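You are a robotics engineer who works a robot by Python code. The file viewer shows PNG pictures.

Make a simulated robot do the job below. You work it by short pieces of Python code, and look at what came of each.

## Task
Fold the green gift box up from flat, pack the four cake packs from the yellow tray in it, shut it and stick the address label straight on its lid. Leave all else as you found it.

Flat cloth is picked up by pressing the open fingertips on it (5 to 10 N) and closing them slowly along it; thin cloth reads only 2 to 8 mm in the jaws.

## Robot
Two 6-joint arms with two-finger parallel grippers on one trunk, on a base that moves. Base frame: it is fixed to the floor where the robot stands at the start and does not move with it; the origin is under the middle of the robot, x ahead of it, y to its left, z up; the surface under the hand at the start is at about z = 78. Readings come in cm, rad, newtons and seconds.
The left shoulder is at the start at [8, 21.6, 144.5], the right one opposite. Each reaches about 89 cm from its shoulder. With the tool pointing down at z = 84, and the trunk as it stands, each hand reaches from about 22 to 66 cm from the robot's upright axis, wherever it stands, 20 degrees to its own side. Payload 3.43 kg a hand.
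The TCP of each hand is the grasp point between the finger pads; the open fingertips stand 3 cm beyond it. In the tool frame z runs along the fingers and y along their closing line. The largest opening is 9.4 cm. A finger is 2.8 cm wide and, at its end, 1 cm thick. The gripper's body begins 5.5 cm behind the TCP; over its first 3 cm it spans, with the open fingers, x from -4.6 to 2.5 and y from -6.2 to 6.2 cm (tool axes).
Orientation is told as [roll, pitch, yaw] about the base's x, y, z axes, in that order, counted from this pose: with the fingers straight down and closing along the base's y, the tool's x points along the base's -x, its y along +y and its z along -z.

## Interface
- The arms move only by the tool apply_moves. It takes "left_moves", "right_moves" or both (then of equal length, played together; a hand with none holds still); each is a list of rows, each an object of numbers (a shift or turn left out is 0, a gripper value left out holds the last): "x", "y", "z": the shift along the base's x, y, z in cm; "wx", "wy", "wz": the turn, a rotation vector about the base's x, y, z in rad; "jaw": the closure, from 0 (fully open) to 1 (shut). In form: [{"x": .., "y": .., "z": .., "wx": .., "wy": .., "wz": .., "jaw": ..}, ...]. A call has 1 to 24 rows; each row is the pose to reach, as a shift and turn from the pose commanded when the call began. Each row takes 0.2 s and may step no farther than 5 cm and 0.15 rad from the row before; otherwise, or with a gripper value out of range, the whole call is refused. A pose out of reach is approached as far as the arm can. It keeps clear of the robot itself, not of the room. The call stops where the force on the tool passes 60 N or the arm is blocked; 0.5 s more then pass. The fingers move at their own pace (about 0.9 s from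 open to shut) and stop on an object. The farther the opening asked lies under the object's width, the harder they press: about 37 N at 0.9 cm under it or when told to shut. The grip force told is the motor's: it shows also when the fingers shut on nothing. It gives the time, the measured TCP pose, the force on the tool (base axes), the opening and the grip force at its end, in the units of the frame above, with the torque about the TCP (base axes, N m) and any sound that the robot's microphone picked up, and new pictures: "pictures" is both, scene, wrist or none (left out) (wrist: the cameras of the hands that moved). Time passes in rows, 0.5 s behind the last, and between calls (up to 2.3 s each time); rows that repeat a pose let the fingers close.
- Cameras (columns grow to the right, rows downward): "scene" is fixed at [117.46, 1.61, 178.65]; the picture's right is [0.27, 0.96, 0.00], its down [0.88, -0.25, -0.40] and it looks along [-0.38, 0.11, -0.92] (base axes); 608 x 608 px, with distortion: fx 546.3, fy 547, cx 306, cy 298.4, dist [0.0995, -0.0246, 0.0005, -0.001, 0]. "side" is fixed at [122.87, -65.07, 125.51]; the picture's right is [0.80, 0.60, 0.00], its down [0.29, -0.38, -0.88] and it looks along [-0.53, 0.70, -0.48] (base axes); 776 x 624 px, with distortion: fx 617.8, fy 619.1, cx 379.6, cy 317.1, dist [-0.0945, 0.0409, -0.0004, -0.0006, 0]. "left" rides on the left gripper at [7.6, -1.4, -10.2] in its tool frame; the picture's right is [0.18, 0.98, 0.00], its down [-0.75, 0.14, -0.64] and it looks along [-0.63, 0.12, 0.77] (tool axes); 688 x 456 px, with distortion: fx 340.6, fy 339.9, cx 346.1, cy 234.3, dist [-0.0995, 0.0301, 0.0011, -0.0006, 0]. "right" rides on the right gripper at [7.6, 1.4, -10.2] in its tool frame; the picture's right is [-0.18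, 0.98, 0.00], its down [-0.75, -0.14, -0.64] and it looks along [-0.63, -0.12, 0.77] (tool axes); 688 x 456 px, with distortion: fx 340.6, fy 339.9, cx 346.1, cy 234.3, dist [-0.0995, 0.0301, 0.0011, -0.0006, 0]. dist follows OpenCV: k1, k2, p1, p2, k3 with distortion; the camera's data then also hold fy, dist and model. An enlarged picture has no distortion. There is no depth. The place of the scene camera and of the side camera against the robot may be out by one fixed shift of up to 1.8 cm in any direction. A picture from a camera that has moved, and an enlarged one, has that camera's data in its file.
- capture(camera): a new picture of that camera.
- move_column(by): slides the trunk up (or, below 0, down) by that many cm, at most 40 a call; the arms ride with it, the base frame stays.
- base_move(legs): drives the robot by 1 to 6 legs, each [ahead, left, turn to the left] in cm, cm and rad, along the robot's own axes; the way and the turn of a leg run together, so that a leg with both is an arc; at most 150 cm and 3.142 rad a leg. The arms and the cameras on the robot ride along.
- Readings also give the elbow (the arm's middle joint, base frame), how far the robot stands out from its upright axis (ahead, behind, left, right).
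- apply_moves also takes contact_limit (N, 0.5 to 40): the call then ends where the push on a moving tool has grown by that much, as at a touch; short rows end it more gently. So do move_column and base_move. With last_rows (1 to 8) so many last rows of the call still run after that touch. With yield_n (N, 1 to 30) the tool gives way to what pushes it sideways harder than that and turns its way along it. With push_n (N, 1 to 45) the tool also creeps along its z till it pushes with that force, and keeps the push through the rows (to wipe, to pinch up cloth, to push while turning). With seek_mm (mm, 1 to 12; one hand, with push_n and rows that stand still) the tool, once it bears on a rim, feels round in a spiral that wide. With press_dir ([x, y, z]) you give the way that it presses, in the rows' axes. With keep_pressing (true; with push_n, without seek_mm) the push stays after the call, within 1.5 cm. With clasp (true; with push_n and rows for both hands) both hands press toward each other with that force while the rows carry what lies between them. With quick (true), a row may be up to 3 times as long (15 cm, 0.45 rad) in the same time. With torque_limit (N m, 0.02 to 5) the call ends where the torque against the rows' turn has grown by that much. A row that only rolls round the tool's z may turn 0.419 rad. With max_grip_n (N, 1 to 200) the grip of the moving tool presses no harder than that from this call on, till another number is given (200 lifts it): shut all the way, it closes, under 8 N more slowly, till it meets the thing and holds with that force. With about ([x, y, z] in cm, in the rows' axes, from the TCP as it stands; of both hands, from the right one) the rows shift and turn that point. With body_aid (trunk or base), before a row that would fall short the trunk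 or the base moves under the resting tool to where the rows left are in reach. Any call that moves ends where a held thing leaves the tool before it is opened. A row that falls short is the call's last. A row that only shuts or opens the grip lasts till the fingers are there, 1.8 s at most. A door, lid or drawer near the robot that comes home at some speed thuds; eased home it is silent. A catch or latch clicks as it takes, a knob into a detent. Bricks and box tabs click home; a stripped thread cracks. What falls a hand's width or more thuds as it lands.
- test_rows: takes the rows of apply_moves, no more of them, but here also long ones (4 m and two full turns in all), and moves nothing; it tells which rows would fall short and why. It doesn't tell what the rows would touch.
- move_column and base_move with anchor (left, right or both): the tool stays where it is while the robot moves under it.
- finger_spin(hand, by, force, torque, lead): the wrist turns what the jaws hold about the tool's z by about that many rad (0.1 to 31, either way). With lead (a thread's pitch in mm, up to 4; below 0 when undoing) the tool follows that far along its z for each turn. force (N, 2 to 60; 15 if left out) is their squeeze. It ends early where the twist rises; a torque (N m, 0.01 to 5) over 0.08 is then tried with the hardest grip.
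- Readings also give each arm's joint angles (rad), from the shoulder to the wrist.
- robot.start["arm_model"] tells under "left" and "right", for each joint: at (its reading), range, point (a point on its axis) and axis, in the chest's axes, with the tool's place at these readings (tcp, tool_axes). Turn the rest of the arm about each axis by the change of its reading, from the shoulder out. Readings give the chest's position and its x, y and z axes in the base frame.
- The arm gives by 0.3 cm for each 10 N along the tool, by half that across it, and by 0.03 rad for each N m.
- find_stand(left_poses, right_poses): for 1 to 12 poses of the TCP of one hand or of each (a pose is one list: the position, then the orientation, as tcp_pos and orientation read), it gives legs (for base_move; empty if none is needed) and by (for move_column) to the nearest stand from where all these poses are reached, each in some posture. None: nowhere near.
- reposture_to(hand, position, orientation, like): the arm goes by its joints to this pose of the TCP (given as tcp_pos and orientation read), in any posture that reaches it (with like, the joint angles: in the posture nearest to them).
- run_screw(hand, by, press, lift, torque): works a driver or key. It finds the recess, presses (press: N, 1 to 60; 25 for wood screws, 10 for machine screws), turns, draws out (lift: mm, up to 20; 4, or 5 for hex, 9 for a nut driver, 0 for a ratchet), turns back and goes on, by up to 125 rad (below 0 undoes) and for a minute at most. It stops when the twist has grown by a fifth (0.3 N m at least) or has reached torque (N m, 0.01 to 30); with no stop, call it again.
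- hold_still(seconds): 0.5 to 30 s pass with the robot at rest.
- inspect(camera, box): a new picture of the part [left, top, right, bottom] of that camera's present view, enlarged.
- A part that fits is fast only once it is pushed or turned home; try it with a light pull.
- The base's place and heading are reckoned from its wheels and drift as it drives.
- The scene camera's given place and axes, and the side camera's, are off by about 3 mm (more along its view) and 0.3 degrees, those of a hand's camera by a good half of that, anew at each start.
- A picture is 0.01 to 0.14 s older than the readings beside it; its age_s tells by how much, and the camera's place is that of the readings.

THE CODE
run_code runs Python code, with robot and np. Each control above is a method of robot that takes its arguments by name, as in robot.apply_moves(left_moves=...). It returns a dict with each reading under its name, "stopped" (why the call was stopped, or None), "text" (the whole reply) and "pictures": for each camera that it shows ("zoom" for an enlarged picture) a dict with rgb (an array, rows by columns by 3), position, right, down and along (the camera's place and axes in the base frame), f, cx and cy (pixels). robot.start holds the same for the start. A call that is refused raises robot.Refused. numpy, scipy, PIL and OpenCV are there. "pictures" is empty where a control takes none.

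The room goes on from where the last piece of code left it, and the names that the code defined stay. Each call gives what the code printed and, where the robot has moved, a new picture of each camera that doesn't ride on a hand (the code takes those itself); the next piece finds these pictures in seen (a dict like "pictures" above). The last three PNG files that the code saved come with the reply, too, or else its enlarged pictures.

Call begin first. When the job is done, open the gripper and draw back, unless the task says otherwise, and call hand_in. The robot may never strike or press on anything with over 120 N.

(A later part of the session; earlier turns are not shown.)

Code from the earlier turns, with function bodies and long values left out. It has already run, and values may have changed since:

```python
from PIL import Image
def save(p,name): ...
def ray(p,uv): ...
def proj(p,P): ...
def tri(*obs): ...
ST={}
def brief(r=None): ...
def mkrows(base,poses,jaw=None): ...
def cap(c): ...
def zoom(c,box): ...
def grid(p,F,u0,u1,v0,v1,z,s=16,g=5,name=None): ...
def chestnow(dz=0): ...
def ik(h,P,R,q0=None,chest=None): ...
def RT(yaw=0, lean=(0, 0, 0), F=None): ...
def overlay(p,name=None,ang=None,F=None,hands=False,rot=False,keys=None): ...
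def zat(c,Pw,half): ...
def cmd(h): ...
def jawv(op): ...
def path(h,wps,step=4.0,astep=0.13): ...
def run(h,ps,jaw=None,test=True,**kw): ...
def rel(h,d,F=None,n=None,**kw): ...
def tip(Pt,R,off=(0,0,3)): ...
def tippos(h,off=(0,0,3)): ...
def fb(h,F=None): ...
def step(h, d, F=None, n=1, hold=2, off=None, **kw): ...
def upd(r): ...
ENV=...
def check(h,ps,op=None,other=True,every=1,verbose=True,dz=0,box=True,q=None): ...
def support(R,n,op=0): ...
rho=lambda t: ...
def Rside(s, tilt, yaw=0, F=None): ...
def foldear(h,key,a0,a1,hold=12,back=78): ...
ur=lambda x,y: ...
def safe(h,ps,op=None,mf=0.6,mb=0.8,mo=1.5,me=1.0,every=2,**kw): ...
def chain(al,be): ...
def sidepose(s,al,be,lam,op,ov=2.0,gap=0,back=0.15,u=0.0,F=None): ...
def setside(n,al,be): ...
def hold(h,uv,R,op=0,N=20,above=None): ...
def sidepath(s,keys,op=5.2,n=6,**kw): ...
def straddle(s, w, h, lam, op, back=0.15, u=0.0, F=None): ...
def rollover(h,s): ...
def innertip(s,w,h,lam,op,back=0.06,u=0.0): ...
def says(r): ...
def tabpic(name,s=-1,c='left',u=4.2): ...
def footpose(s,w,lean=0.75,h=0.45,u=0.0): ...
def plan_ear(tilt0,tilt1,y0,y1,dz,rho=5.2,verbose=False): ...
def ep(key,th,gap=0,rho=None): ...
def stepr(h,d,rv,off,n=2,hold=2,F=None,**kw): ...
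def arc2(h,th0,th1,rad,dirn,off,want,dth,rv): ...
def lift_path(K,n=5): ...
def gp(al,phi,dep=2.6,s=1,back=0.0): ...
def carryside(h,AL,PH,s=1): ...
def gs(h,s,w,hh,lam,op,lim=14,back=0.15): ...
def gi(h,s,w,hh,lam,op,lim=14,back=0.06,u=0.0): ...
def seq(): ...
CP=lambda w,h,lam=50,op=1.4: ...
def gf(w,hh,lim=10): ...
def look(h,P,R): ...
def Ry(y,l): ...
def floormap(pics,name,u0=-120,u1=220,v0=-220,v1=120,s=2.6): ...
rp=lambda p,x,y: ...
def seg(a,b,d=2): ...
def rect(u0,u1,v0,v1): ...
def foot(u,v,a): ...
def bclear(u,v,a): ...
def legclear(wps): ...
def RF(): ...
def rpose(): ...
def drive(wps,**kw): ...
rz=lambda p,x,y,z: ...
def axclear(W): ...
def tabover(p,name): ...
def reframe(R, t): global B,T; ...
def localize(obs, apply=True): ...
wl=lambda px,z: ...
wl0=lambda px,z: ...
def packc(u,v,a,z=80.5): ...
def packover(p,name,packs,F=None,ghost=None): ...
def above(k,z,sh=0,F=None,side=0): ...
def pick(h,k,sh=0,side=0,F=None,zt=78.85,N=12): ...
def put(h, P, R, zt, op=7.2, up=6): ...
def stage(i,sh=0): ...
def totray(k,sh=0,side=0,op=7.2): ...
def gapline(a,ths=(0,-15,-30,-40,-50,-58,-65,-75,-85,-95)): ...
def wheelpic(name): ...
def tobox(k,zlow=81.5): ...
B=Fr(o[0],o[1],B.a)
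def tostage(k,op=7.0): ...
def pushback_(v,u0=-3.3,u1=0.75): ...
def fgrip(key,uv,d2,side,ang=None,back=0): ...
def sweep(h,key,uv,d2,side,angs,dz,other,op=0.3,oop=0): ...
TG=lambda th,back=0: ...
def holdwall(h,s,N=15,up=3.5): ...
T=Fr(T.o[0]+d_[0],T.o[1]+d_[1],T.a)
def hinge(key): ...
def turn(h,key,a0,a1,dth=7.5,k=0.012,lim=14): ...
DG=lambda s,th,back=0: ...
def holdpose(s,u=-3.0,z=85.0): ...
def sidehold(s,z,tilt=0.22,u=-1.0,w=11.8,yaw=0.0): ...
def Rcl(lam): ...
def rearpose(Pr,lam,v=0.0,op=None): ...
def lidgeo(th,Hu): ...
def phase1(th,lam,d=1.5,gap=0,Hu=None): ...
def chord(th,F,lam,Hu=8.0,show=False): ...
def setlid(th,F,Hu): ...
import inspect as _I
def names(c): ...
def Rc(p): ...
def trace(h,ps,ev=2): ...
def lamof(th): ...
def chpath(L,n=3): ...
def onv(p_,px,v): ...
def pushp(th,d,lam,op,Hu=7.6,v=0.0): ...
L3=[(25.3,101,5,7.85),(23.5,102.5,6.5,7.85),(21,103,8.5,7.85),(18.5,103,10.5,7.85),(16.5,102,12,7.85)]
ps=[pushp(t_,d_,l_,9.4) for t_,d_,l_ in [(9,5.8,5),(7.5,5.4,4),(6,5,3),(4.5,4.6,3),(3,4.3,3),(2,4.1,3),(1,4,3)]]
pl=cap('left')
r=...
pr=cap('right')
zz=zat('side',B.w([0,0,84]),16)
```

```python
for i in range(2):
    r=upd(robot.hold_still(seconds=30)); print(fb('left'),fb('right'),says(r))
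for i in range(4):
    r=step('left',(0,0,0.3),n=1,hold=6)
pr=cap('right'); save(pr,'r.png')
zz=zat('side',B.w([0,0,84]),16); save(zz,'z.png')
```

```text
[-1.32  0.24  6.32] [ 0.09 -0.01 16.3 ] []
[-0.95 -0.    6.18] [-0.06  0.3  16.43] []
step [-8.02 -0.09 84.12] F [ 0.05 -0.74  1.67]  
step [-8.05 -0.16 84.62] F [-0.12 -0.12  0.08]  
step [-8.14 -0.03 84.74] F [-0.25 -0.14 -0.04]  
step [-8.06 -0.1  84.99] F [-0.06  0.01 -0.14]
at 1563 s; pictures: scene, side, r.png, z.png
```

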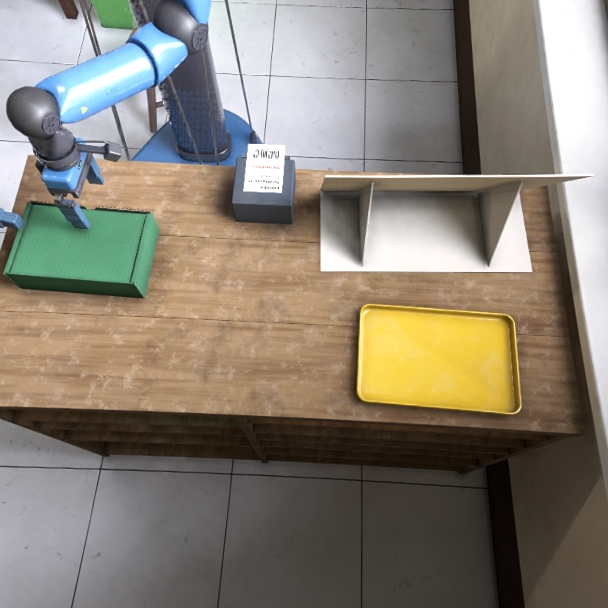

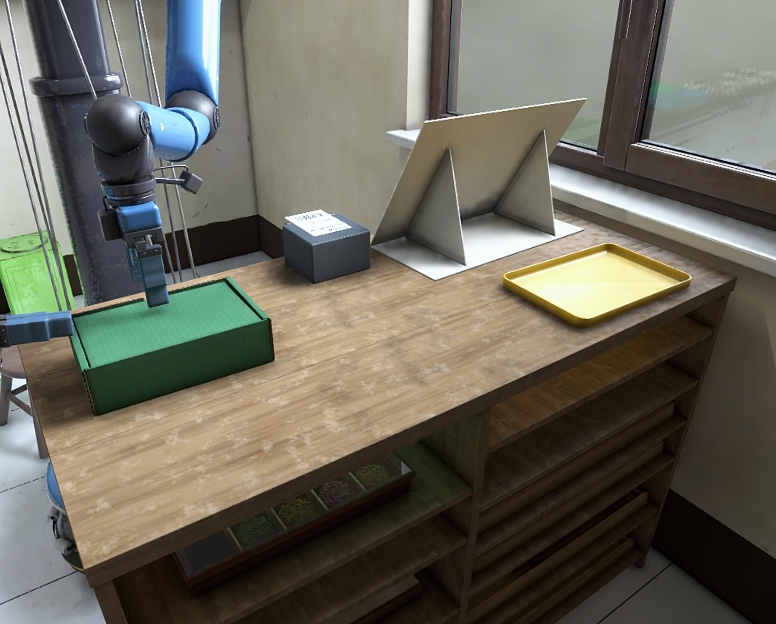

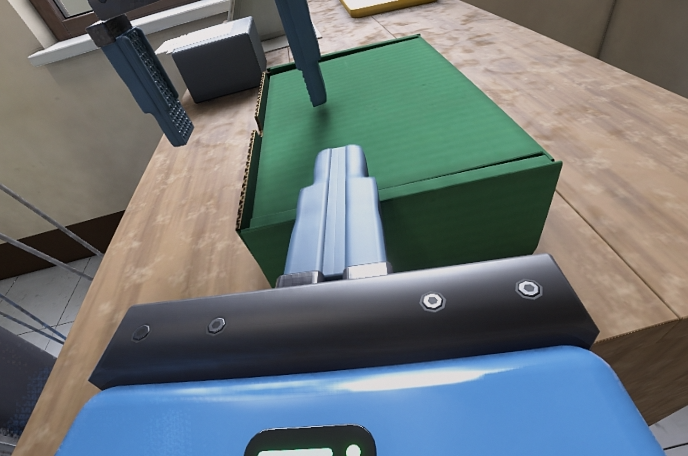

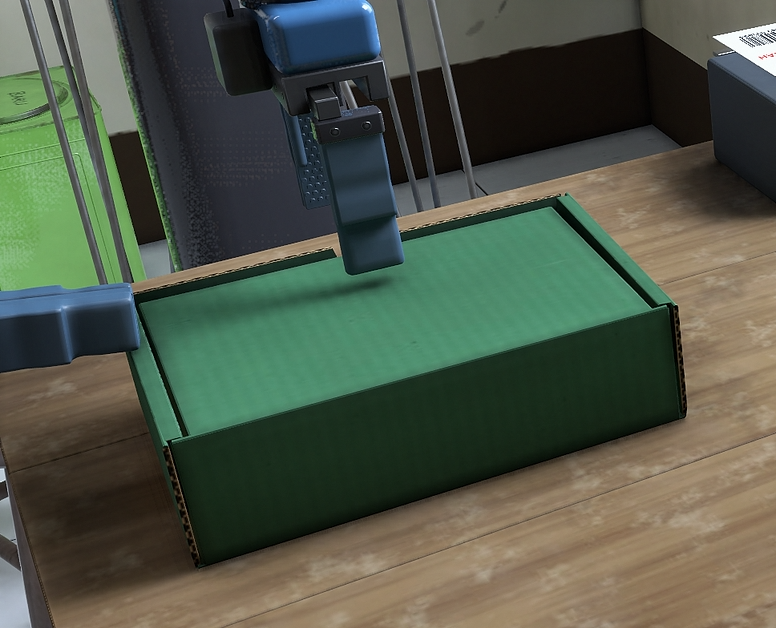

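```python
rel('left',(0,0,7))
r=upd(robot.apply_moves(right_moves=[dict(z=z_) for z_ in (0.8,1.6,2.4,3.2)]))
rel('right',(0,-4,1),F=B)
brief()
Lp=T.w([42,26.5,86])
za=zat('scene',Lp,10); save(za,'za.png')
zb=zat('side',Lp,10); save(zb,'zb.png')
grid(za,T,30,54,17,37,85.9,35,1,'g.png')
```

```text
t=1566.2 stop=None
 left: p=[39.05, -20.13, 94.97] o=[0.052, -0.003, -1.778] F=[0.4, 0.4, 0.6] M=[-0.03, 0.0, 0.0] open=9.36 g=0.0
 right: p=[40.6, -38.81, 90.03] o=[0.007, 1.463, -1.87] F=[-0.1, -0.4, -0.2] M=[0.01, 0.01, -0.01] open=0.01 g=9.8
at 1566 s; pictures: scene, side, za.png, zb.png, g.png
```

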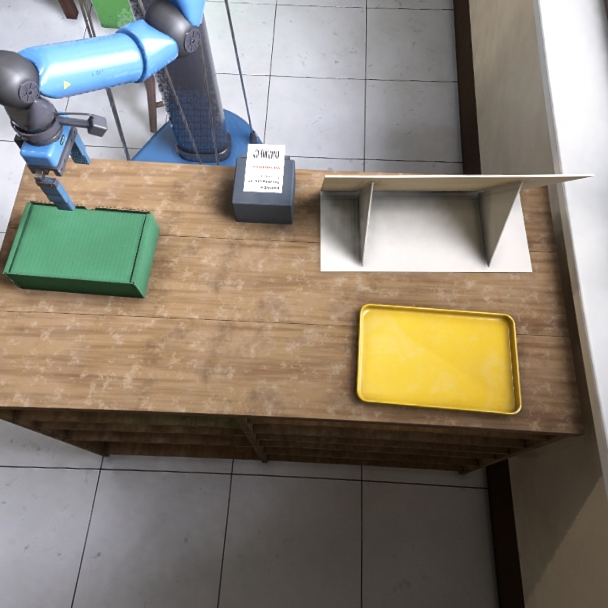

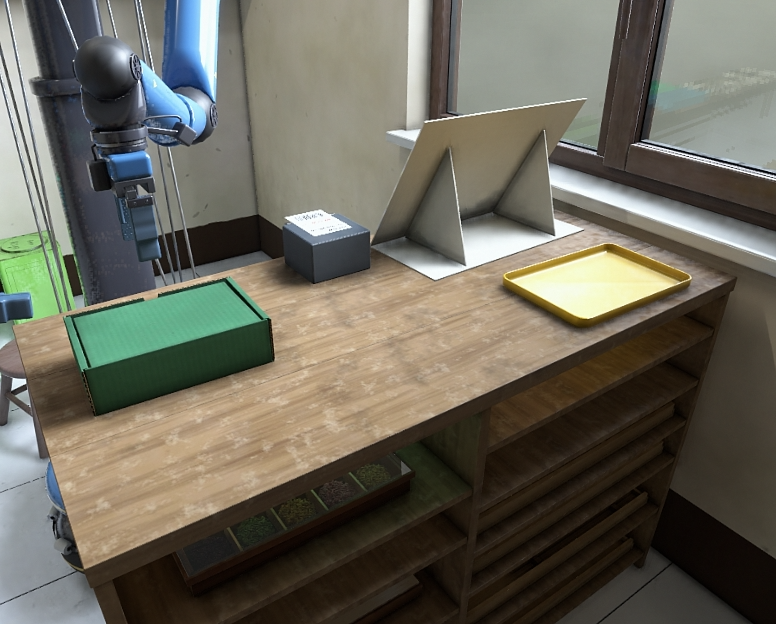

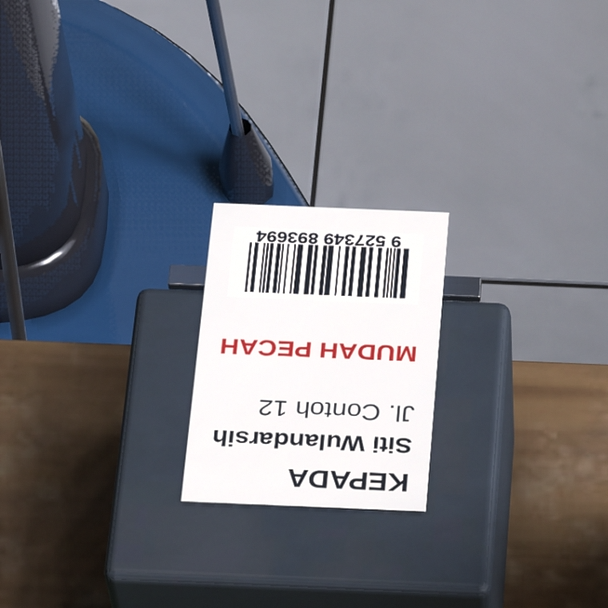

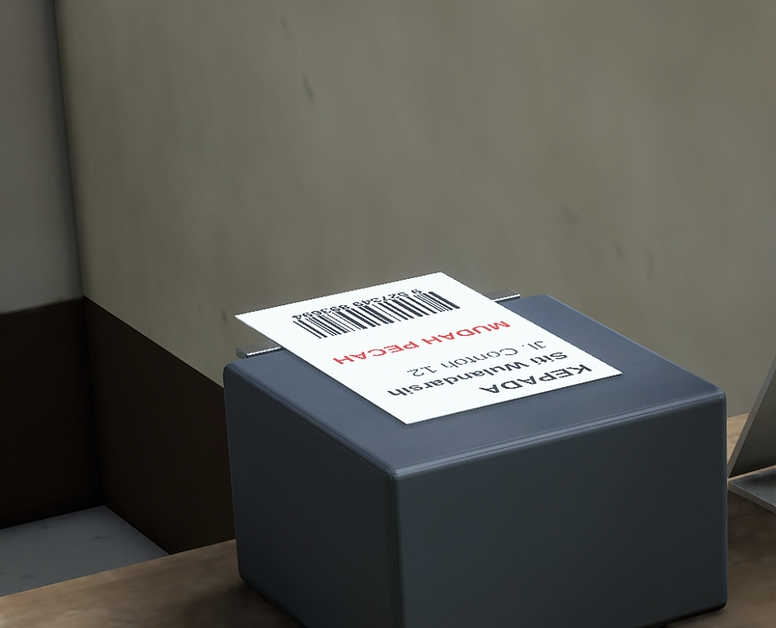

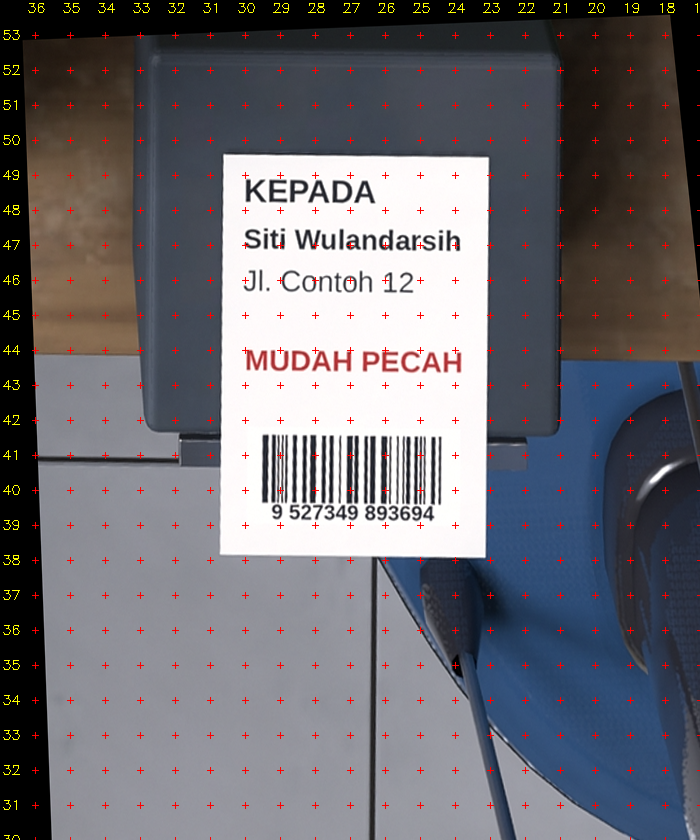

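```python
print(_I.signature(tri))
ca=[(213,203),(449,212),(426,512),(181,501),(169,265),(481,278),(141,291),(508,304)]
cb=[(235,315),(442,272),(622,374),(407,423),(237,349),(511,289),(226,364),(548,295)]
for a_,b_ in zip(ca,cb):
    o_=tri(za,a_,zb,b_) if len(_I.signature(tri).parameters)>=4 else tri([(za,a_),(zb,b_)])
    P_=o_[0] if isinstance(o_,tuple) else o_
    print(T.l(P_).round(2), o_[1] if isinstance(o_,tuple) else '')
print(ENV)
```

```text
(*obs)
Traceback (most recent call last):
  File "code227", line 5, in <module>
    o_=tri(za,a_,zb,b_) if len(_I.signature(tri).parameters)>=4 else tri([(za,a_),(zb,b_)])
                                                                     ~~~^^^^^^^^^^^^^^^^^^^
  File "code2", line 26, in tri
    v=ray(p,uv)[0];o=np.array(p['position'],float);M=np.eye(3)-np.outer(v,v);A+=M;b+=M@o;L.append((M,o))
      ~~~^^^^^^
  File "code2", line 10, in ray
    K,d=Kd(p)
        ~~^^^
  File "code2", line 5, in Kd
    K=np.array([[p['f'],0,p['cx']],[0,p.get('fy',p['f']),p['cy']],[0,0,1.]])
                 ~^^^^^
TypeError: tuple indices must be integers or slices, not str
at 1566 s; pictures: none, as the robot has not moved
```

```python
LC=[]
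for a_,b_ in zip(ca,cb):
    o_=tri((za,a_),(zb,b_))
    P_=o_[0] if isinstance(o_,tuple) else o_
    LC.append(P_)
    print(T.l(P_).round(2), o_[1] if isinstance(o_,tuple) else '')
print(ENV)
print(T.l(chestnow()[0]), T.l(B.o), np.degrees(B.a-T.a))
```

```text
[37.81 23.06 85.57] 0.021494959331099305
[37.84 30.7  85.53] 0.021358312071866163
[49.27 30.57 85.46] 0.06848276771792887
[49.23 22.98 85.54] 0.04369474044688969
[40.23 21.85 85.42] 0.012947674265307664
[40.34 31.86 85.43] 0.013390847715615972
[41.21 21.01 85.37] 0.027813565340393132
[41.2  32.76 85.29] 0.021477688441392855
{'table': ((37.6, 92.4), (-24.3, 86), (0, 78)), 'printer': ((33, 51.8), (20.3, 32.8), (78, 87.6)), 'tray': ((70.5, 90.5), (45.5, 75), (78, 81.2)), 'board0': ((43.0, 63), (38.5, 81), (78, 81)), 'board1': ((44.8, 63), (38.5, 81), (81, 84)), 'board2': ((46.6, 63), (38.5, 81), (84, 87)), 'board3': ((48.4, 63), (38.5, 81), (87, 90)), 'board4': ((50.2, 63), (38.5, 81), (90, 93)), 'board5': ((52.0, 63), (38.5, 81), (93, 96)), 'board6': ((53.8, 63), (38.5, 81), (96, 99)), 'board7': ((55.6, 63), (38.5, 81), (99, 102)), 'board8': ((57.4, 63), (38.5, 81), (102, 105)), 'sill': ((0, 160), (83, 100), (78, 92)), 'wall': ((0, 170), (91, 100), (0, 250))}
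[  5.59  -1.02 135.48] [61.8 -6.8  0. ] -2.8000000000000007
at 1566 s; pictures: none, as the robot has not moved
```

```python
def Rlab(yaw,tilt,s,F):
    z_=np.array([np.cos(yaw)*np.cos(tilt),np.sin(yaw)*np.cos(tilt),-np.sin(tilt)])
    u_=np.array([np.cos(yaw)*np.sin(tilt),np.sin(yaw)*np.sin(tilt),np.cos(tilt)])
    y_=s*u_; x_=np.cross(y_,z_)
    return F.R@np.c_[x_,y_,z_]
def ikbest(h,P_,R_,ch):
    best=None
    for q0 in ([0,0.3,0,1.4,0,-1,0],[0,-0.5,0,1.6,0,-0.3,1.5],[0,-0.5,0,1.6,0,-0.3,-1.5],[0,0,0,1.5,1.5,-1,0],[0,0,0,1.5,-1.5,-1,0],[0,0,0,1.5,0,1,1.5],[0,0,0,1.5,0,1,-1.5]):
        q_,e_=ik(h,P_,R_,q0,ch)
        if e_<0.05:
            yield tuple(q_.round(2))
c0,cR=chestnow()
for back in (0,10,18):
  for s_ in (1,-1):
    ch=(c0+T.R@np.array([-back,0,-3]),cR)
    R_=Rlab(0,0,s_,T); P_=tip(T.w([39.4,26.8,85.5]),R_)
    R2=Rlab(0,0.22,s_,B); P2=tip(B.w([-4.1,-2.2,86.8]),R2)
    print(back,s_,'pick',{tuple(map(float,x)) for x in ikbest('left',P_,R_,ch)})
    print(back,s_,'put ',{tuple(map(float,x)) for x in ikbest('left',P2,R2,ch)})
print([k for k in ST.keys()])
print(r['text'])
```

```text
0 1 pick {(1.17, -0.7, 0.0, 1.83, -1.4, 1.22, -0.47)}
0 1 put  {(-0.93, 0.0, 0.0, 1.55, -1.3, -0.89, -0.16)}
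0 -1 pick {(1.17, -0.7, 0.0, 1.83, 1.74, -1.22, -0.47), (1.17, -0.7, 0.0, 1.83, -1.4, 1.22, 2.67)}
0 -1 put  {(-0.93, 0.0, 0.0, 1.55, 1.84, 0.89, -0.16), (-0.93, 0.0, 0.0, 1.55, -1.3, -0.89, 2.99)}
10 1 pick {(0.45, -0.52, 0.0, 1.77, -0.99, 0.56, -0.65)}
10 1 put  {(-0.74, 0.2, 0.0, 1.31, -1.3, -0.69, -0.16)}
10 -1 pick {(0.45, -0.52, 0.0, 1.76, -0.99, 0.56, 2.49), (0.45, -0.52, 0.0, 1.76, 2.15, -0.56, -0.66)}
10 -1 put  {(-0.74, 0.2, 0.0, 1.31, 1.84, 0.69, -0.16), (-0.74, 0.2, 0.0, 1.31, -1.3, -0.69, 2.98)}
18 1 pick {(0.28, -0.33, 0.0, 1.65, -0.88, 0.38, -0.73)}
18 1 put  {(-0.63, 0.41, 0.0, 1.01, -1.41, -0.57, -0.05)}
18 -1 pick {(0.28, -0.33, 0.0, 1.65, -0.88, 0.38, 2.41), (0.28, -0.33, 0.0, 1.65, 2.27, -0.38, -0.73)}
18 -1 put  {(-0.63, 0.41, 0.0, 1.0, 1.73, 0.57, -0.05)}
['stopped', 'time_s', 'left_tcp_pos', 'left_orientation', 'left_contact_force', 'left_moment', 'left_opening', 'left_grip_force', 'left_joint angles', 'left_elbow', 'right_tcp_pos', 'right_orientation', 'right_contact_force', 'right_moment', 'right_opening', 'right_grip_force', 'right_joint angles', 'right_elbow', 'trunk travel left (down, up)', 'robot x, y, heading', 'stands out', 'chest position', 'chest axes', 'arm_model', "left joints allow a turn about the tool's z of", 'left hand out of reach, approached as far as the arm can', "right joints allow a turn about the tool's z of", 'stopped in row 8 (left hand)', 'stopped in row 5 (left hand)', 'left_still pressing with', 'stopped in row 6 (right hand)', 'stopped in row 8 (right hand)', 'stopped in row 4 (right hand)', 'stopped in row 3 (right hand)', 'stopped in row 6 (left hand)', 'right hand out of reach, approached as far as the arm can', 'stopped in row 3 (left hand)', 'stops so far', 'right_still pressing with', 'heard', 'stopped in row 4 (left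 hand)', 'stopped in leg 2', 'stopped in leg 1', 'stopped in row 9 (right hand)', 'stopped in row 12 (right hand)', 'stopped in row 5 (right hand)', 'stopped in row 7 (left hand)']
time_s: 1565.3
left_tcp_pos: [39.08, -20.16, 94.97]
left_orientation: [0.052, -0.002, -1.778]
left_contact_force: [-0.5, 0.5, -0.3]
left_moment: [0.01, 0.0, -0.01]
left_opening: 9.36
left_grip_force: 0.1
left_joint angles: [-0.611, 0.415, 0.0, 1.641, -0.028, -2.011, -1.03]
left_elbow: [16.43, 0.49, 103.85]
right_tcp_pos: [41.42, -35.18, 88.97]
right_orientation: [0.001, 1.461, -1.873]
right_contact_force: [0.6, 0.5, 1.0]
right_moment: [-0.04, -0.02, 0.0]
right_opening: 0.01
right_grip_force: 9.6
right_joint angles: [0.429, 0.346, 0.0, 0.979, 1.395, -1.803, 1.288]
right_elbow: [10.29, -38.23, 102.65]
right joints allow a turn about the tool's z of: [1.571, -4.189]
trunk travel left (down, up): [-68.7, 15.3]
robot x, y, heading: [-7.87, -7.05, -0.149]
stands out: [56.7, 38.2, 36.6, 45.3]
chest position: [-7.68, -7.22, 135.48]
chest axes: [[0.9892, -0.1463, -0.0005], [0.1463, 0.9892, 0.0002], [0.0004, -0.0002, 1.0]]
stops so far: 3, the hardest at 72 N
at 1566 s; pictures: none, as the robot has not moved
```

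```python
Pa,Ra=cmd('right')
Rr=RT(0,(0,-0.45,0),T)
wps=[(Pa+B.R@np.array([0,-3,5]),Ra),(T.w([56,-30,100]),Rr)]
ps=path('right',wps)
o=check('right',ps,op=0,every=1)
if o[0]>0.15: trace('right',ps)
else:
    safe('right',ps,op=0); brief()
```

```text
right n=21 ik 3.81 | other (13.4, 'body', 'body', 20) | env (13.8, 'body', 'table', 0) | box (14.3, 'body', 'outR', 0) | fingers (8.0, 'f', 'outR', 0) | q [ 0.23  0.12  0.    2.18  0.1  -1.86 -0.17]
1 [ -2.7 -21.1  95. ] [ 0.1   0.99 -0.11] [ 0.56  0.39  0.    1.11  1.42 -1.96  1.44] 0.0
3 [ -2.9 -21.4  95.6] [ 0.01  0.97 -0.26] [ 0.54  0.4   0.    1.2   1.3  -2.01  1.31] 0.55
4 [ -3.  -21.5  95.8] [-0.02  0.94 -0.33] [ 0.53  0.39  0.    1.26  1.24 -2.01  1.24] 1.28
5 [ -3.1 -21.6  96.1] [-0.05  0.91 -0.41] [ 0.52  0.39  0.    1.31  1.17 -2.01  1.17] 1.94
6 [ -3.2 -21.7  96.3] [-0.07  0.87 -0.48] [ 0.5   0.38  0.    1.37  1.11 -2.01  1.09] 2.52
7 [ -3.3 -21.9  96.6] [-0.08  0.83 -0.56] [ 0.49  0.37  0.    1.43  1.04 -2.01  1.01] 3.0
8 [ -3.4 -22.   96.9] [-0.08  0.77 -0.63] [ 0.47  0.36  0.    1.5   0.96 -2.01  0.92] 3.39
9 [ -3.5 -22.1  97.1] [-0.07  0.72 -0.69] [ 0.46  0.34  0.    1.56  0.89 -2.01  0.84] 3.66
10 [ -3.6 -22.2  97.4] [-0.06  0.66 -0.75] [ 0.44  0.33  0.    1.63  0.81 -2.01  0.75] 3.8
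11 [ -3.7 -22.3  97.6] [-0.04  0.59 -0.81] [ 0.42  0.31  0.    1.69  0.73 -2.01  0.66] 3.81
12 [ -3.8 -22.5  97.9] [-0.01  0.52 -0.85] [ 0.4   0.3   0.    1.76  0.65 -2.01  0.56] 3.68
13 [ -3.9 -22.6  98.2] [ 0.03  0.45 -0.89] [ 0.38  0.28  0.    1.82  0.57 -2.01  0.47] 3.39
14 [ -4.  -22.7  98.4] [ 0.08  0.38 -0.92] [ 0.36  0.26  0.    1.88  0.49 -2.01  0.38] 2.96
15 [ -4.1 -22.8  98.7] [ 0.13  0.32 -0.94] [ 0.33  0.25  0.    1.93  0.41 -2.01  0.28] 2.39
16 [ -4.2 -23.   99. ] [ 0.18  0.25 -0.95] [ 0.31  0.23  0.    1.99  0.34 -2.01  0.19] 1.67
17 [ -4.4 -23.1  99.2] [ 0.24  0.19 -0.95] [ 0.29  0.22  0.    2.04  0.27 -2.01  0.1 ] 0.84
19 [ -4.6 -23.3  99.7] [ 0.37  0.07 -0.93] [ 0.25  0.17  0.    2.13  0.15 -1.94 -0.08] 0.0
at 1566 s; pictures: none, as the robot has not moved
```

```python
Rm=RT(0,(0,-0.9,0),T)
wps=[(Pa+B.R@np.array([0,-3,4]),Ra),(T.w([60,-30,97]),Rm),(T.w([58,-30,99]),Rr)]
ps=path('right',wps)
o=check('right',ps,op=0,every=1)
if o[0]>0.15: trace('right',ps)
else:
    safe('right',ps,op=0); brief()
```

```text
right n=27 ik 0.0 | other (13.3, 'body', 'body', 19) | env (13.4, 'body', 'table', 0) | box (14.1, 'body', 'outR', 0) | fingers (7.6, 'f', 'outR', 0) | q [ 0.22  0.15  0.    2.1   0.09 -1.81 -0.17]
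right n=27 ik 0.0 | other (13.3, 'cam', 'body', 16) | env (13.4, 'body', 'table', 0) | box (14.1, 'body', 'outR', 0) | fingers (7.6, 'f', 'outR', 0) | q [ 0.22  0.15  0.    2.1   0.09 -1.81 -0.17]
t=1572.3 stop=None
 left: p=[39.05, -20.16, 94.94] o=[0.052, -0.002, -1.778] F=[-0.1, 0.9, 0.5] M=[0.0, 0.01, -0.02] open=9.36 g=0.0
 right: p=[39.49, -43.84, 98.98] o=[-0.002, -0.453, -0.159] F=[-0.3, 0.2, 0.1] M=[-0.02, 0.04, -0.03] open=0.01 g=9.2
at 1572 s; pictures: scene, side
```

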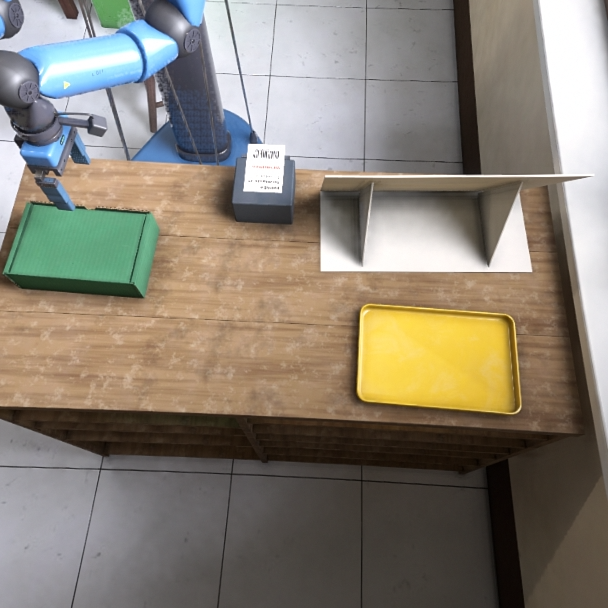

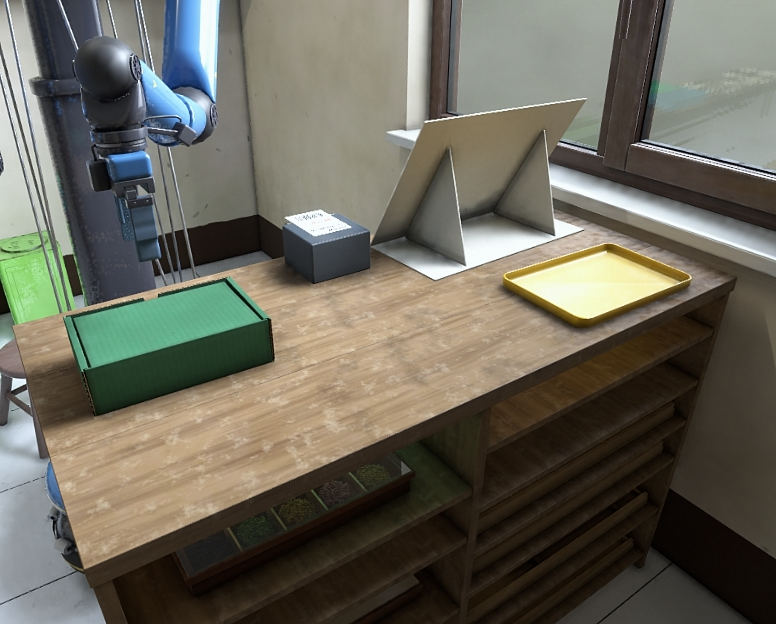

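```python
Pa,Ra=cmd('left')
Rm=Rlab(0,0.9,1,T)
wps=[(Pa+np.array([0,0,1.5]),Rlab(0,1.3,1,T)),(tip(T.w([53,16,97]),Rm),Rm)]
ps=path('left',wps)
o=check('left',ps,op=4,every=1)
if o[0]>0.15: trace('left',ps)
else:
    safe('left',ps,op=4); brief()
    print(rpose())
    r=upd(robot.base_move(legs=[[-6.3,6.3,0.0]]))
    print(r['stopped'],rpose(),T.l(tippos('left')),T.l(tippos('right')))
```

```text
left n=8 ik 0.0 | other (13.3, 'body', 'body', 0) | env (8.2, 'fingers', 'printer', 7) | box (16.1, 'body', 'tuck', 0) | fingers (7.6, 'f', 'lid', 0) | q [-0.19 -0.16  0.    2.38 -0.11 -1.56 -1.43]
left n=8 ik 0.0 | other (13.3, 'body', 'body', 0) | env (8.2, 'fingers', 'printer', 7) | box (16.1, 'body', 'tuck', 0) | fingers (7.6, 'f', 'lid', 0) | q [-0.19 -0.16  0.    2.38 -0.11 -1.56 -1.43]
t=1574.2 stop=None
 left: p=[39.83, 2.77, 99.7] o=[0.666, 0.001, -1.725] F=[0.4, -0.2, 0.2] M=[-0.02, -0.02, -0.03] open=3.98 g=0.1
 right: p=[39.55, -43.86, 99.09] o=[0.0, -0.455, -0.158] F=[-0.2, -0.9, -0.9] M=[0.05, 0.02, 0.01] open=0.01 g=9.6
[ 5.41 -0.91  0.01]
None [-0.68  5.45  0.01] [46.54 22.52 97.12] [ 52.95 -23.42  96.34]
at 1576 s; pictures: scene, side
```

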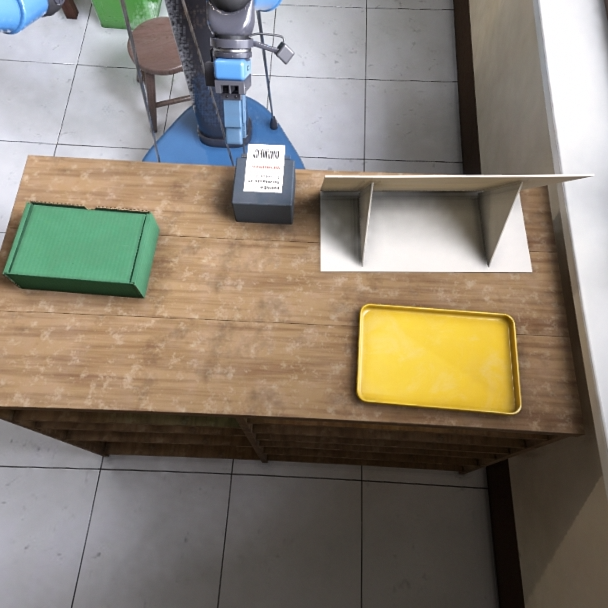

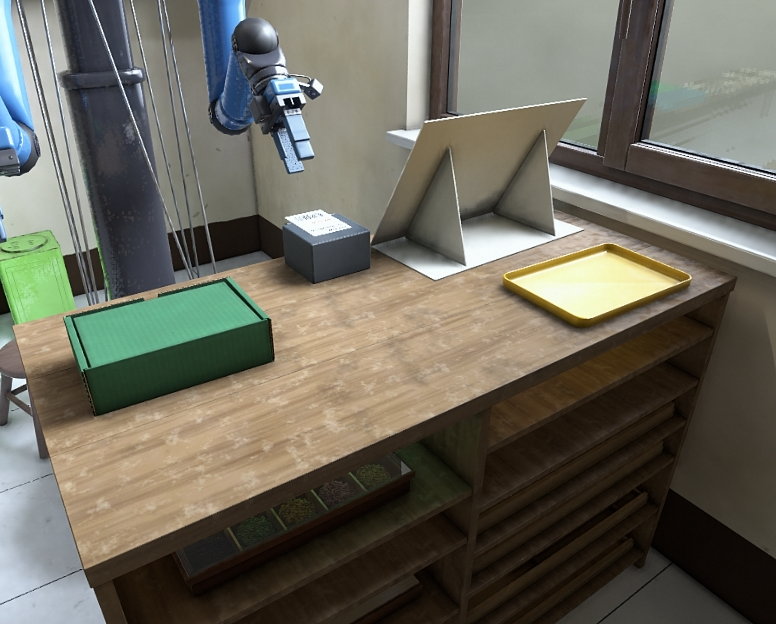

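```python
pl=cap('left'); save(pl,'l.png')
grid(pl,T,32,54,17,37,85.5,35,1,'g.png')
zz=zat('side',T.w([44,24,93]),14); overlay(zz,'z.png',hands=True)
Rg=Rlab(0,0,1,T)
Rm=Rlab(0,0.45,1,T)
wps=[(tip(T.w([38,26.8,94]),Rm),Rm),(tip(T.w([35.3,26.8,89]),Rlab(0,0.15,1,T)),Rlab(0,0.15,1,T)),(tip(T.w([35.5,26.8,85.6]),Rg),Rg)]
ps=path('left',wps)
trace('left',ps)
print(robot.test_rows(left_moves=mkrows(*cmd('left'),ps) if False else [dict(x=0)])['text'][:100])
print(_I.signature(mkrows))
```

```text
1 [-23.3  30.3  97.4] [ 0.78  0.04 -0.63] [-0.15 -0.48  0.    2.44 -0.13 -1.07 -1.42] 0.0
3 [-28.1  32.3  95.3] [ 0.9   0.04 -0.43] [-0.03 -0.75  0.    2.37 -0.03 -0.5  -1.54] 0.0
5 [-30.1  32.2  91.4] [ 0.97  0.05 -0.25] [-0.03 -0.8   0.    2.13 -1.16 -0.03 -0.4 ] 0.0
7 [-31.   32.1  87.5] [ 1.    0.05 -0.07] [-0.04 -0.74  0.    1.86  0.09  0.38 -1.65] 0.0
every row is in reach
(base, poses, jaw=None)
at 1576 s; pictures: scene, side, l.png, g.png, z.png
```

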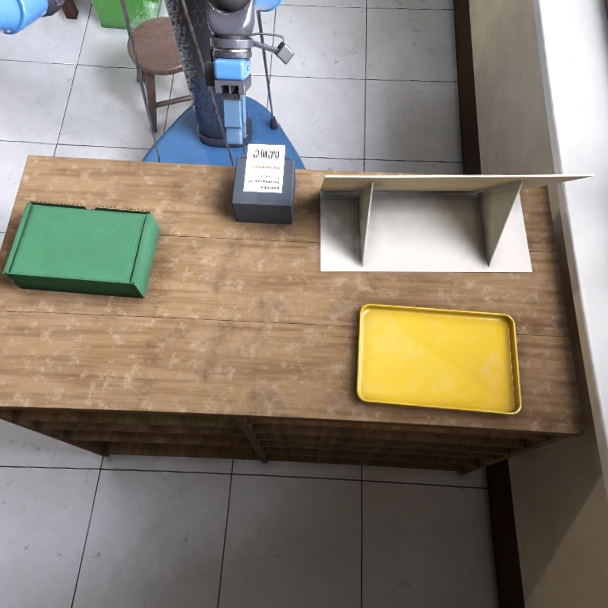

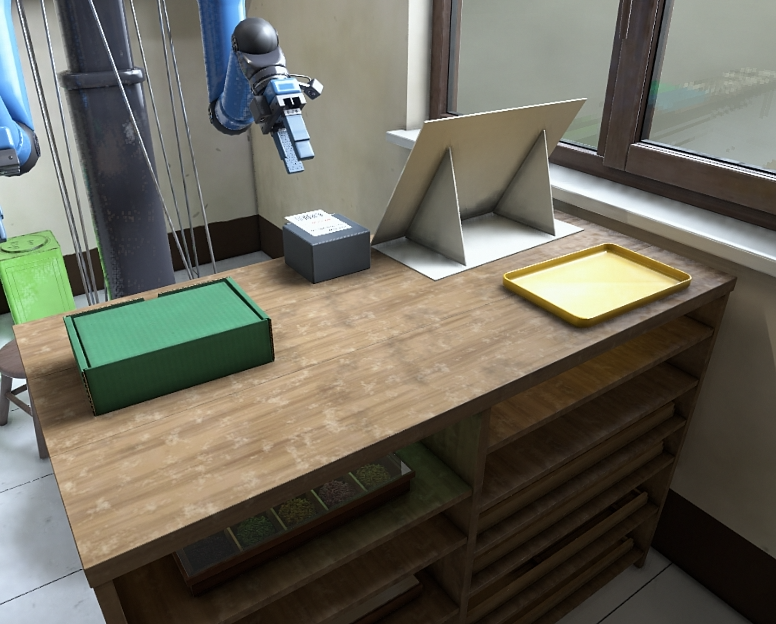

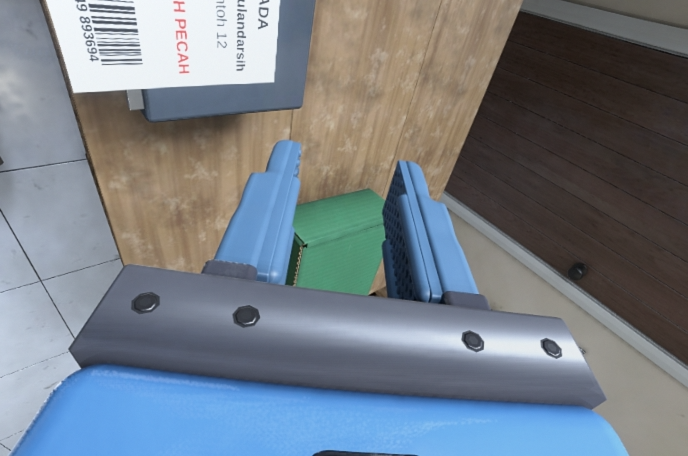

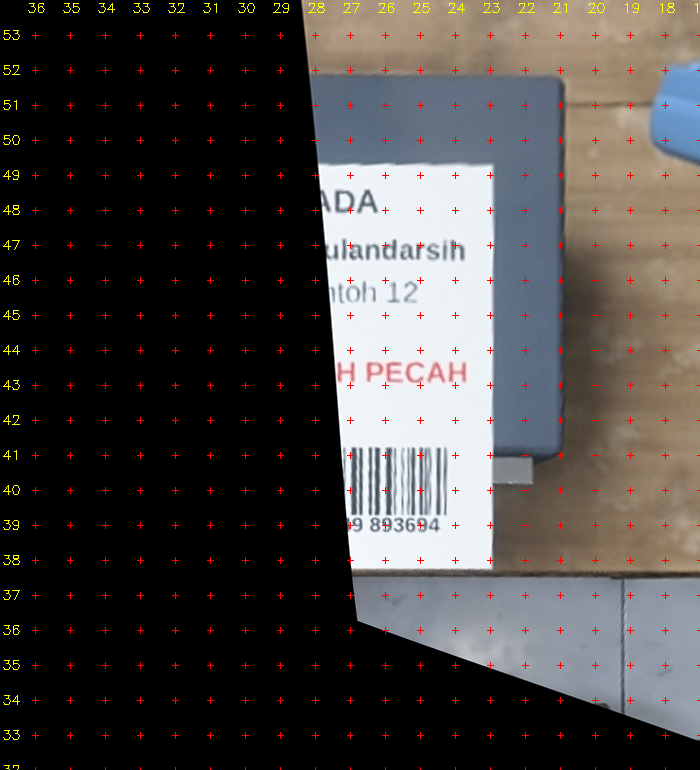

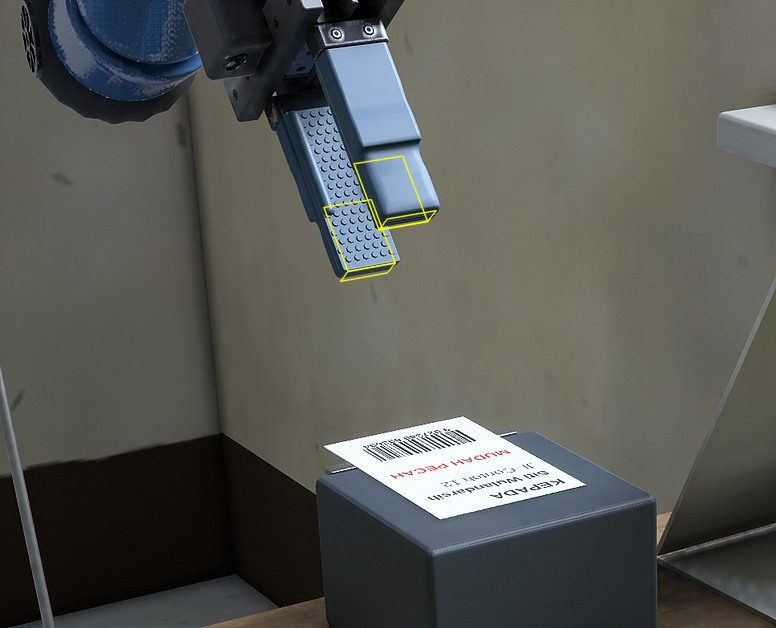

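```python
c0,cR=chestnow()
hd=np.arctan2((T.R.T@cR[:,0])[1],(T.R.T@cR[:,0])[0]); print(hd,T.l(c0+cR@np.array([7.96,21.56,0])))
vv=T.l(c0+cR@np.array([7.96+28,21.56,0]))[1]
def LP(u,z,tl,v=None): 
    R_=Rlab(hd,tl,1,T); return (tip(T.w([u,vv if v is None else v,z]),R_),R_)
wps=[LP(38,94,0.45),LP(35.5,89,0.15),LP(35.7,85.6,0)]
ps=path('left',wps,step=2.5,astep=0.08)
trace('left',ps,1)
o=check('left',ps,op=3,every=1)
print(robot.test_rows(left_moves=mkrows(cmd('left'),ps))['text'])
```

```text
0.00955378750664428 [  6.92  26.97 135.49]
0 [-20.1  29.1  98.8] [ 0.67  0.04 -0.74] [-0.18 -0.26  0.    2.42 -0.12 -1.42 -1.43] 0.0
1 [-21.7  29.8  98.1] [ 0.73  0.04 -0.68] [-0.16 -0.37  0.    2.44 -0.12 -1.25 -1.42] 0.0
2 [-23.3  30.6  97.4] [ 0.78  0.05 -0.63] [-0.14 -0.48  0.    2.44 -0.12 -1.07 -1.43] 0.0
3 [-24.9  31.3  96.7] [ 0.82  0.05 -0.57] [-0.11 -0.58  0.    2.43 -0.12 -0.88 -1.44] 0.0
4 [-26.5  32.   96. ] [ 0.86  0.05 -0.5 ] [-0.07 -0.67  0.    2.4  -0.09 -0.69 -1.47] 0.0
5 [-28.1  32.7  95.3] [ 0.9   0.05 -0.43] [-0.   -0.75  0.    2.37 -0.   -0.5  -1.57] 0.0
6 [-28.8  32.6  93.8] [ 0.93  0.05 -0.37] [-0.   -0.78  0.    2.28 -0.   -0.31 -1.57] 0.0
7 [-29.5  32.6  92.4] [ 0.95  0.06 -0.3 ] [-0.   -0.79  0.    2.19 -0.01 -0.13 -1.57] 0.0
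8 [-30.2  32.6  90.9] [ 0.97  0.06 -0.22] [-0.   -0.8   0.    2.1  -0.    0.04 -1.57] 0.0
9 [-30.9  32.5  89.4] [ 0.99  0.06 -0.15] [ 0.   -0.79  0.    1.99 -0.01  0.21 -1.56] 0.0
10 [-30.8  32.5  87.5] [ 1.    0.06 -0.07] [ 0.   -0.74  0.    1.86 -0.    0.38 -1.57] 0.0
11 [-30.7  32.5  85.6] [ 1.    0.06 -0.  ] [ 0.   -0.69  0.    1.72 -0.    0.54 -1.57] 0.0
left n=12 ik 0.0 | other (33.9, 'fore', 'elbow', 0) | env (0.0, 'fingers', 'printer', 9) | box (28.2, 'body', 'outL', 0) | fingers (22.6, 'f', 'outL', 0) | q [ 0.   -0.69  0.    1.72 -0.    0.54 -1.57]
every row is in reach
at 1576 s; pictures: scene, side
```

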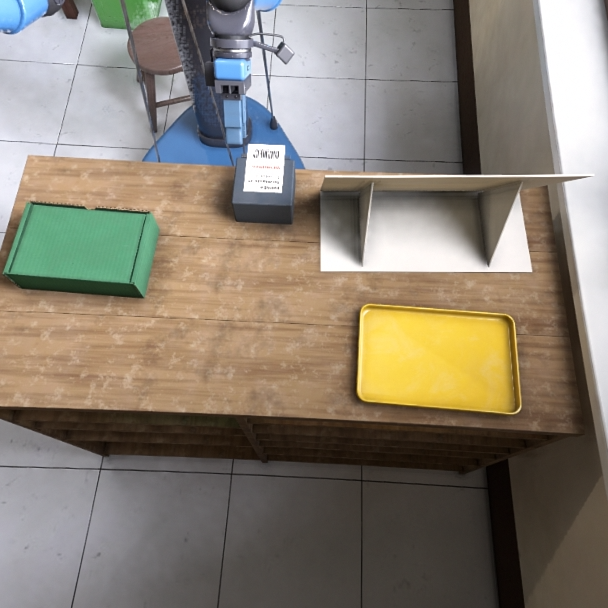

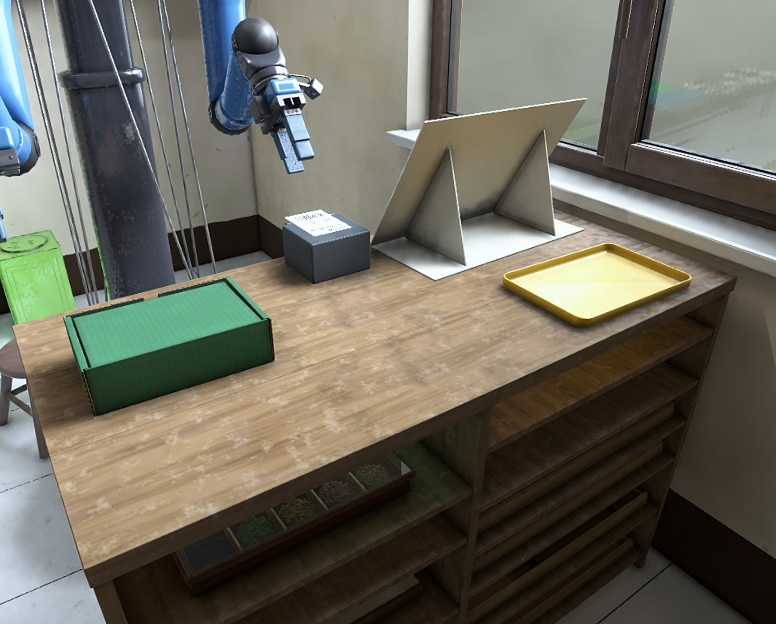

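```python
ENV['printer']=((37.6,52),(20.8,33),(78,85.8))
r=run('left',ps,jaw=jawv(3.0))
brief(); print(T.l(tippos('left')),ST['left_joint angles'])
pl=cap('left'); overlay(pl,'l.png',hands=True,keys=['lid'])
zz=zat('side',T.w([39,27,85.5]),7); overlay(zz,'z.png',hands=True,keys=['lid'])
zs=zat('scene',T.w([39,27,85.5]),8); overlay(zs,'zs.png',hands=True,keys=['lid'])
```

```text
t=1579.4 stop=None
 left: p=[23.31, 16.55, 85.65] o=[1.571, 0.004, -1.717] F=[-0.8, -0.4, -0.5] M=[0.02, 0.01, -0.01] open=3.01 g=0.1
 right: p=[34.31, -36.51, 99.02] o=[-0.001, -0.453, -0.158] F=[-0.4, -0.3, 0.8] M=[0.01, 0.0, 0.03] open=0.01 g=9.2
[35.55 27.28 85.65] [0.012, -0.691, 0.0, 1.719, -0.024, 0.545, -1.553]
at 1579 s; pictures: scene, side, l.png, z.png, zs.png
```

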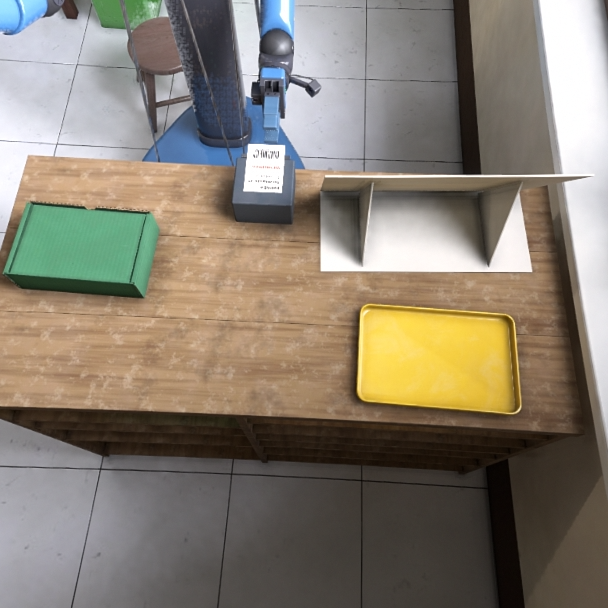

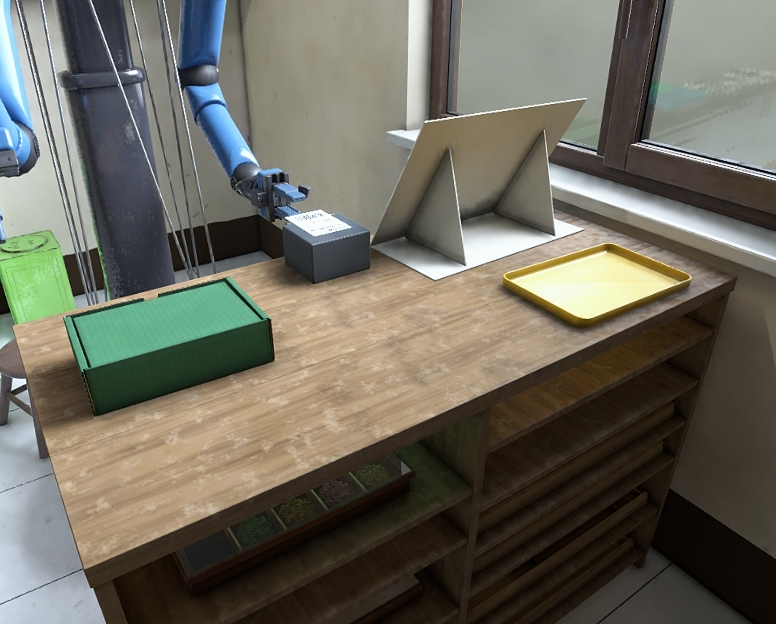

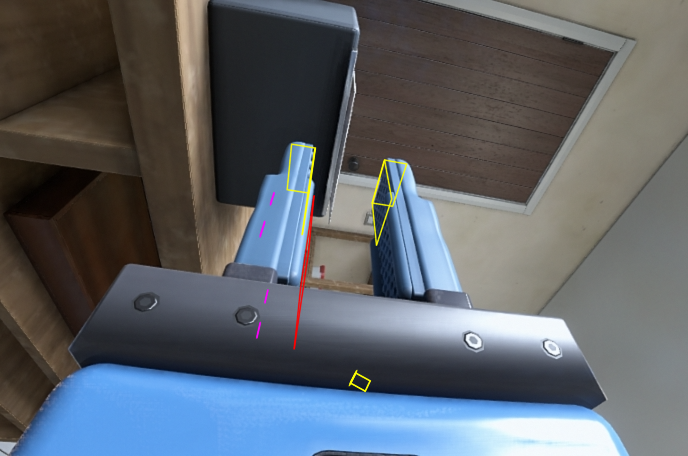

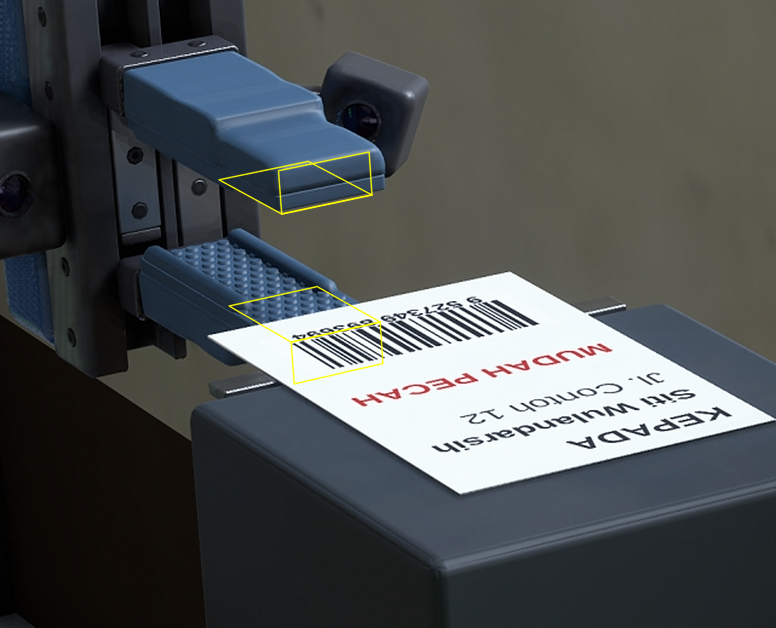

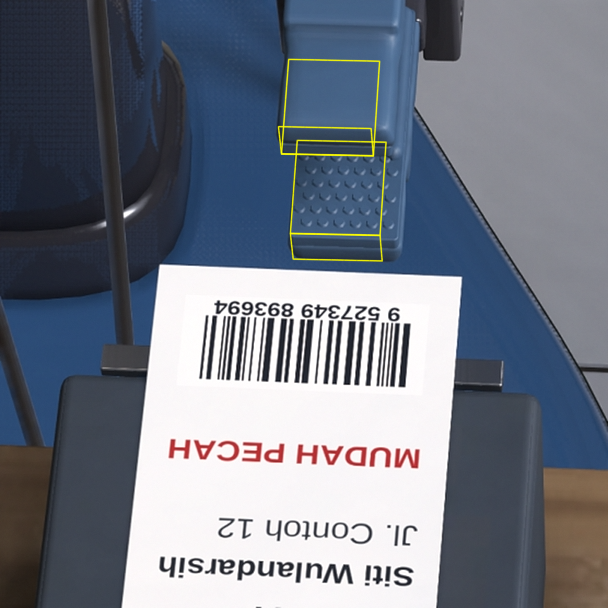

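```python
zl=zoom('left',[270,50,430,240]); save(zl,'zl.png')
def onu(p_,px,u,F):
    a_=F.l(np.array(p_['position'])); dd=F.R.T@ray(p_,px)[0]
    return a_+dd*(u-a_[0])/dd[0]
for px in [(356,72),(330,222)]:
    print(onu(pl,px,37.8,T).round(2))
import cv2
im=np.ascontiguousarray(np.asarray(zl['rgb']).astype(np.uint8)).copy()
for z_ in (85.0,85.5,86.0):
    for P_ in proj(zl,np.array([T.w([37.8,v_,z_]) for v_ in (23,25,27,29,30.65)])):
        cv2.drawMarker(im,(int(round(P_[0])),int(round(P_[1]))),(255,0,0),cv2.MARKER_CROSS,5,1)
Image.fromarray(im).resize((im.shape[1]*2,im.shape[0]*2)).save('zl.png')
```

```text
[37.8  31.22 85.42]
[37.8  22.91 85.57]
at 1579 s; pictures: zl.png
```

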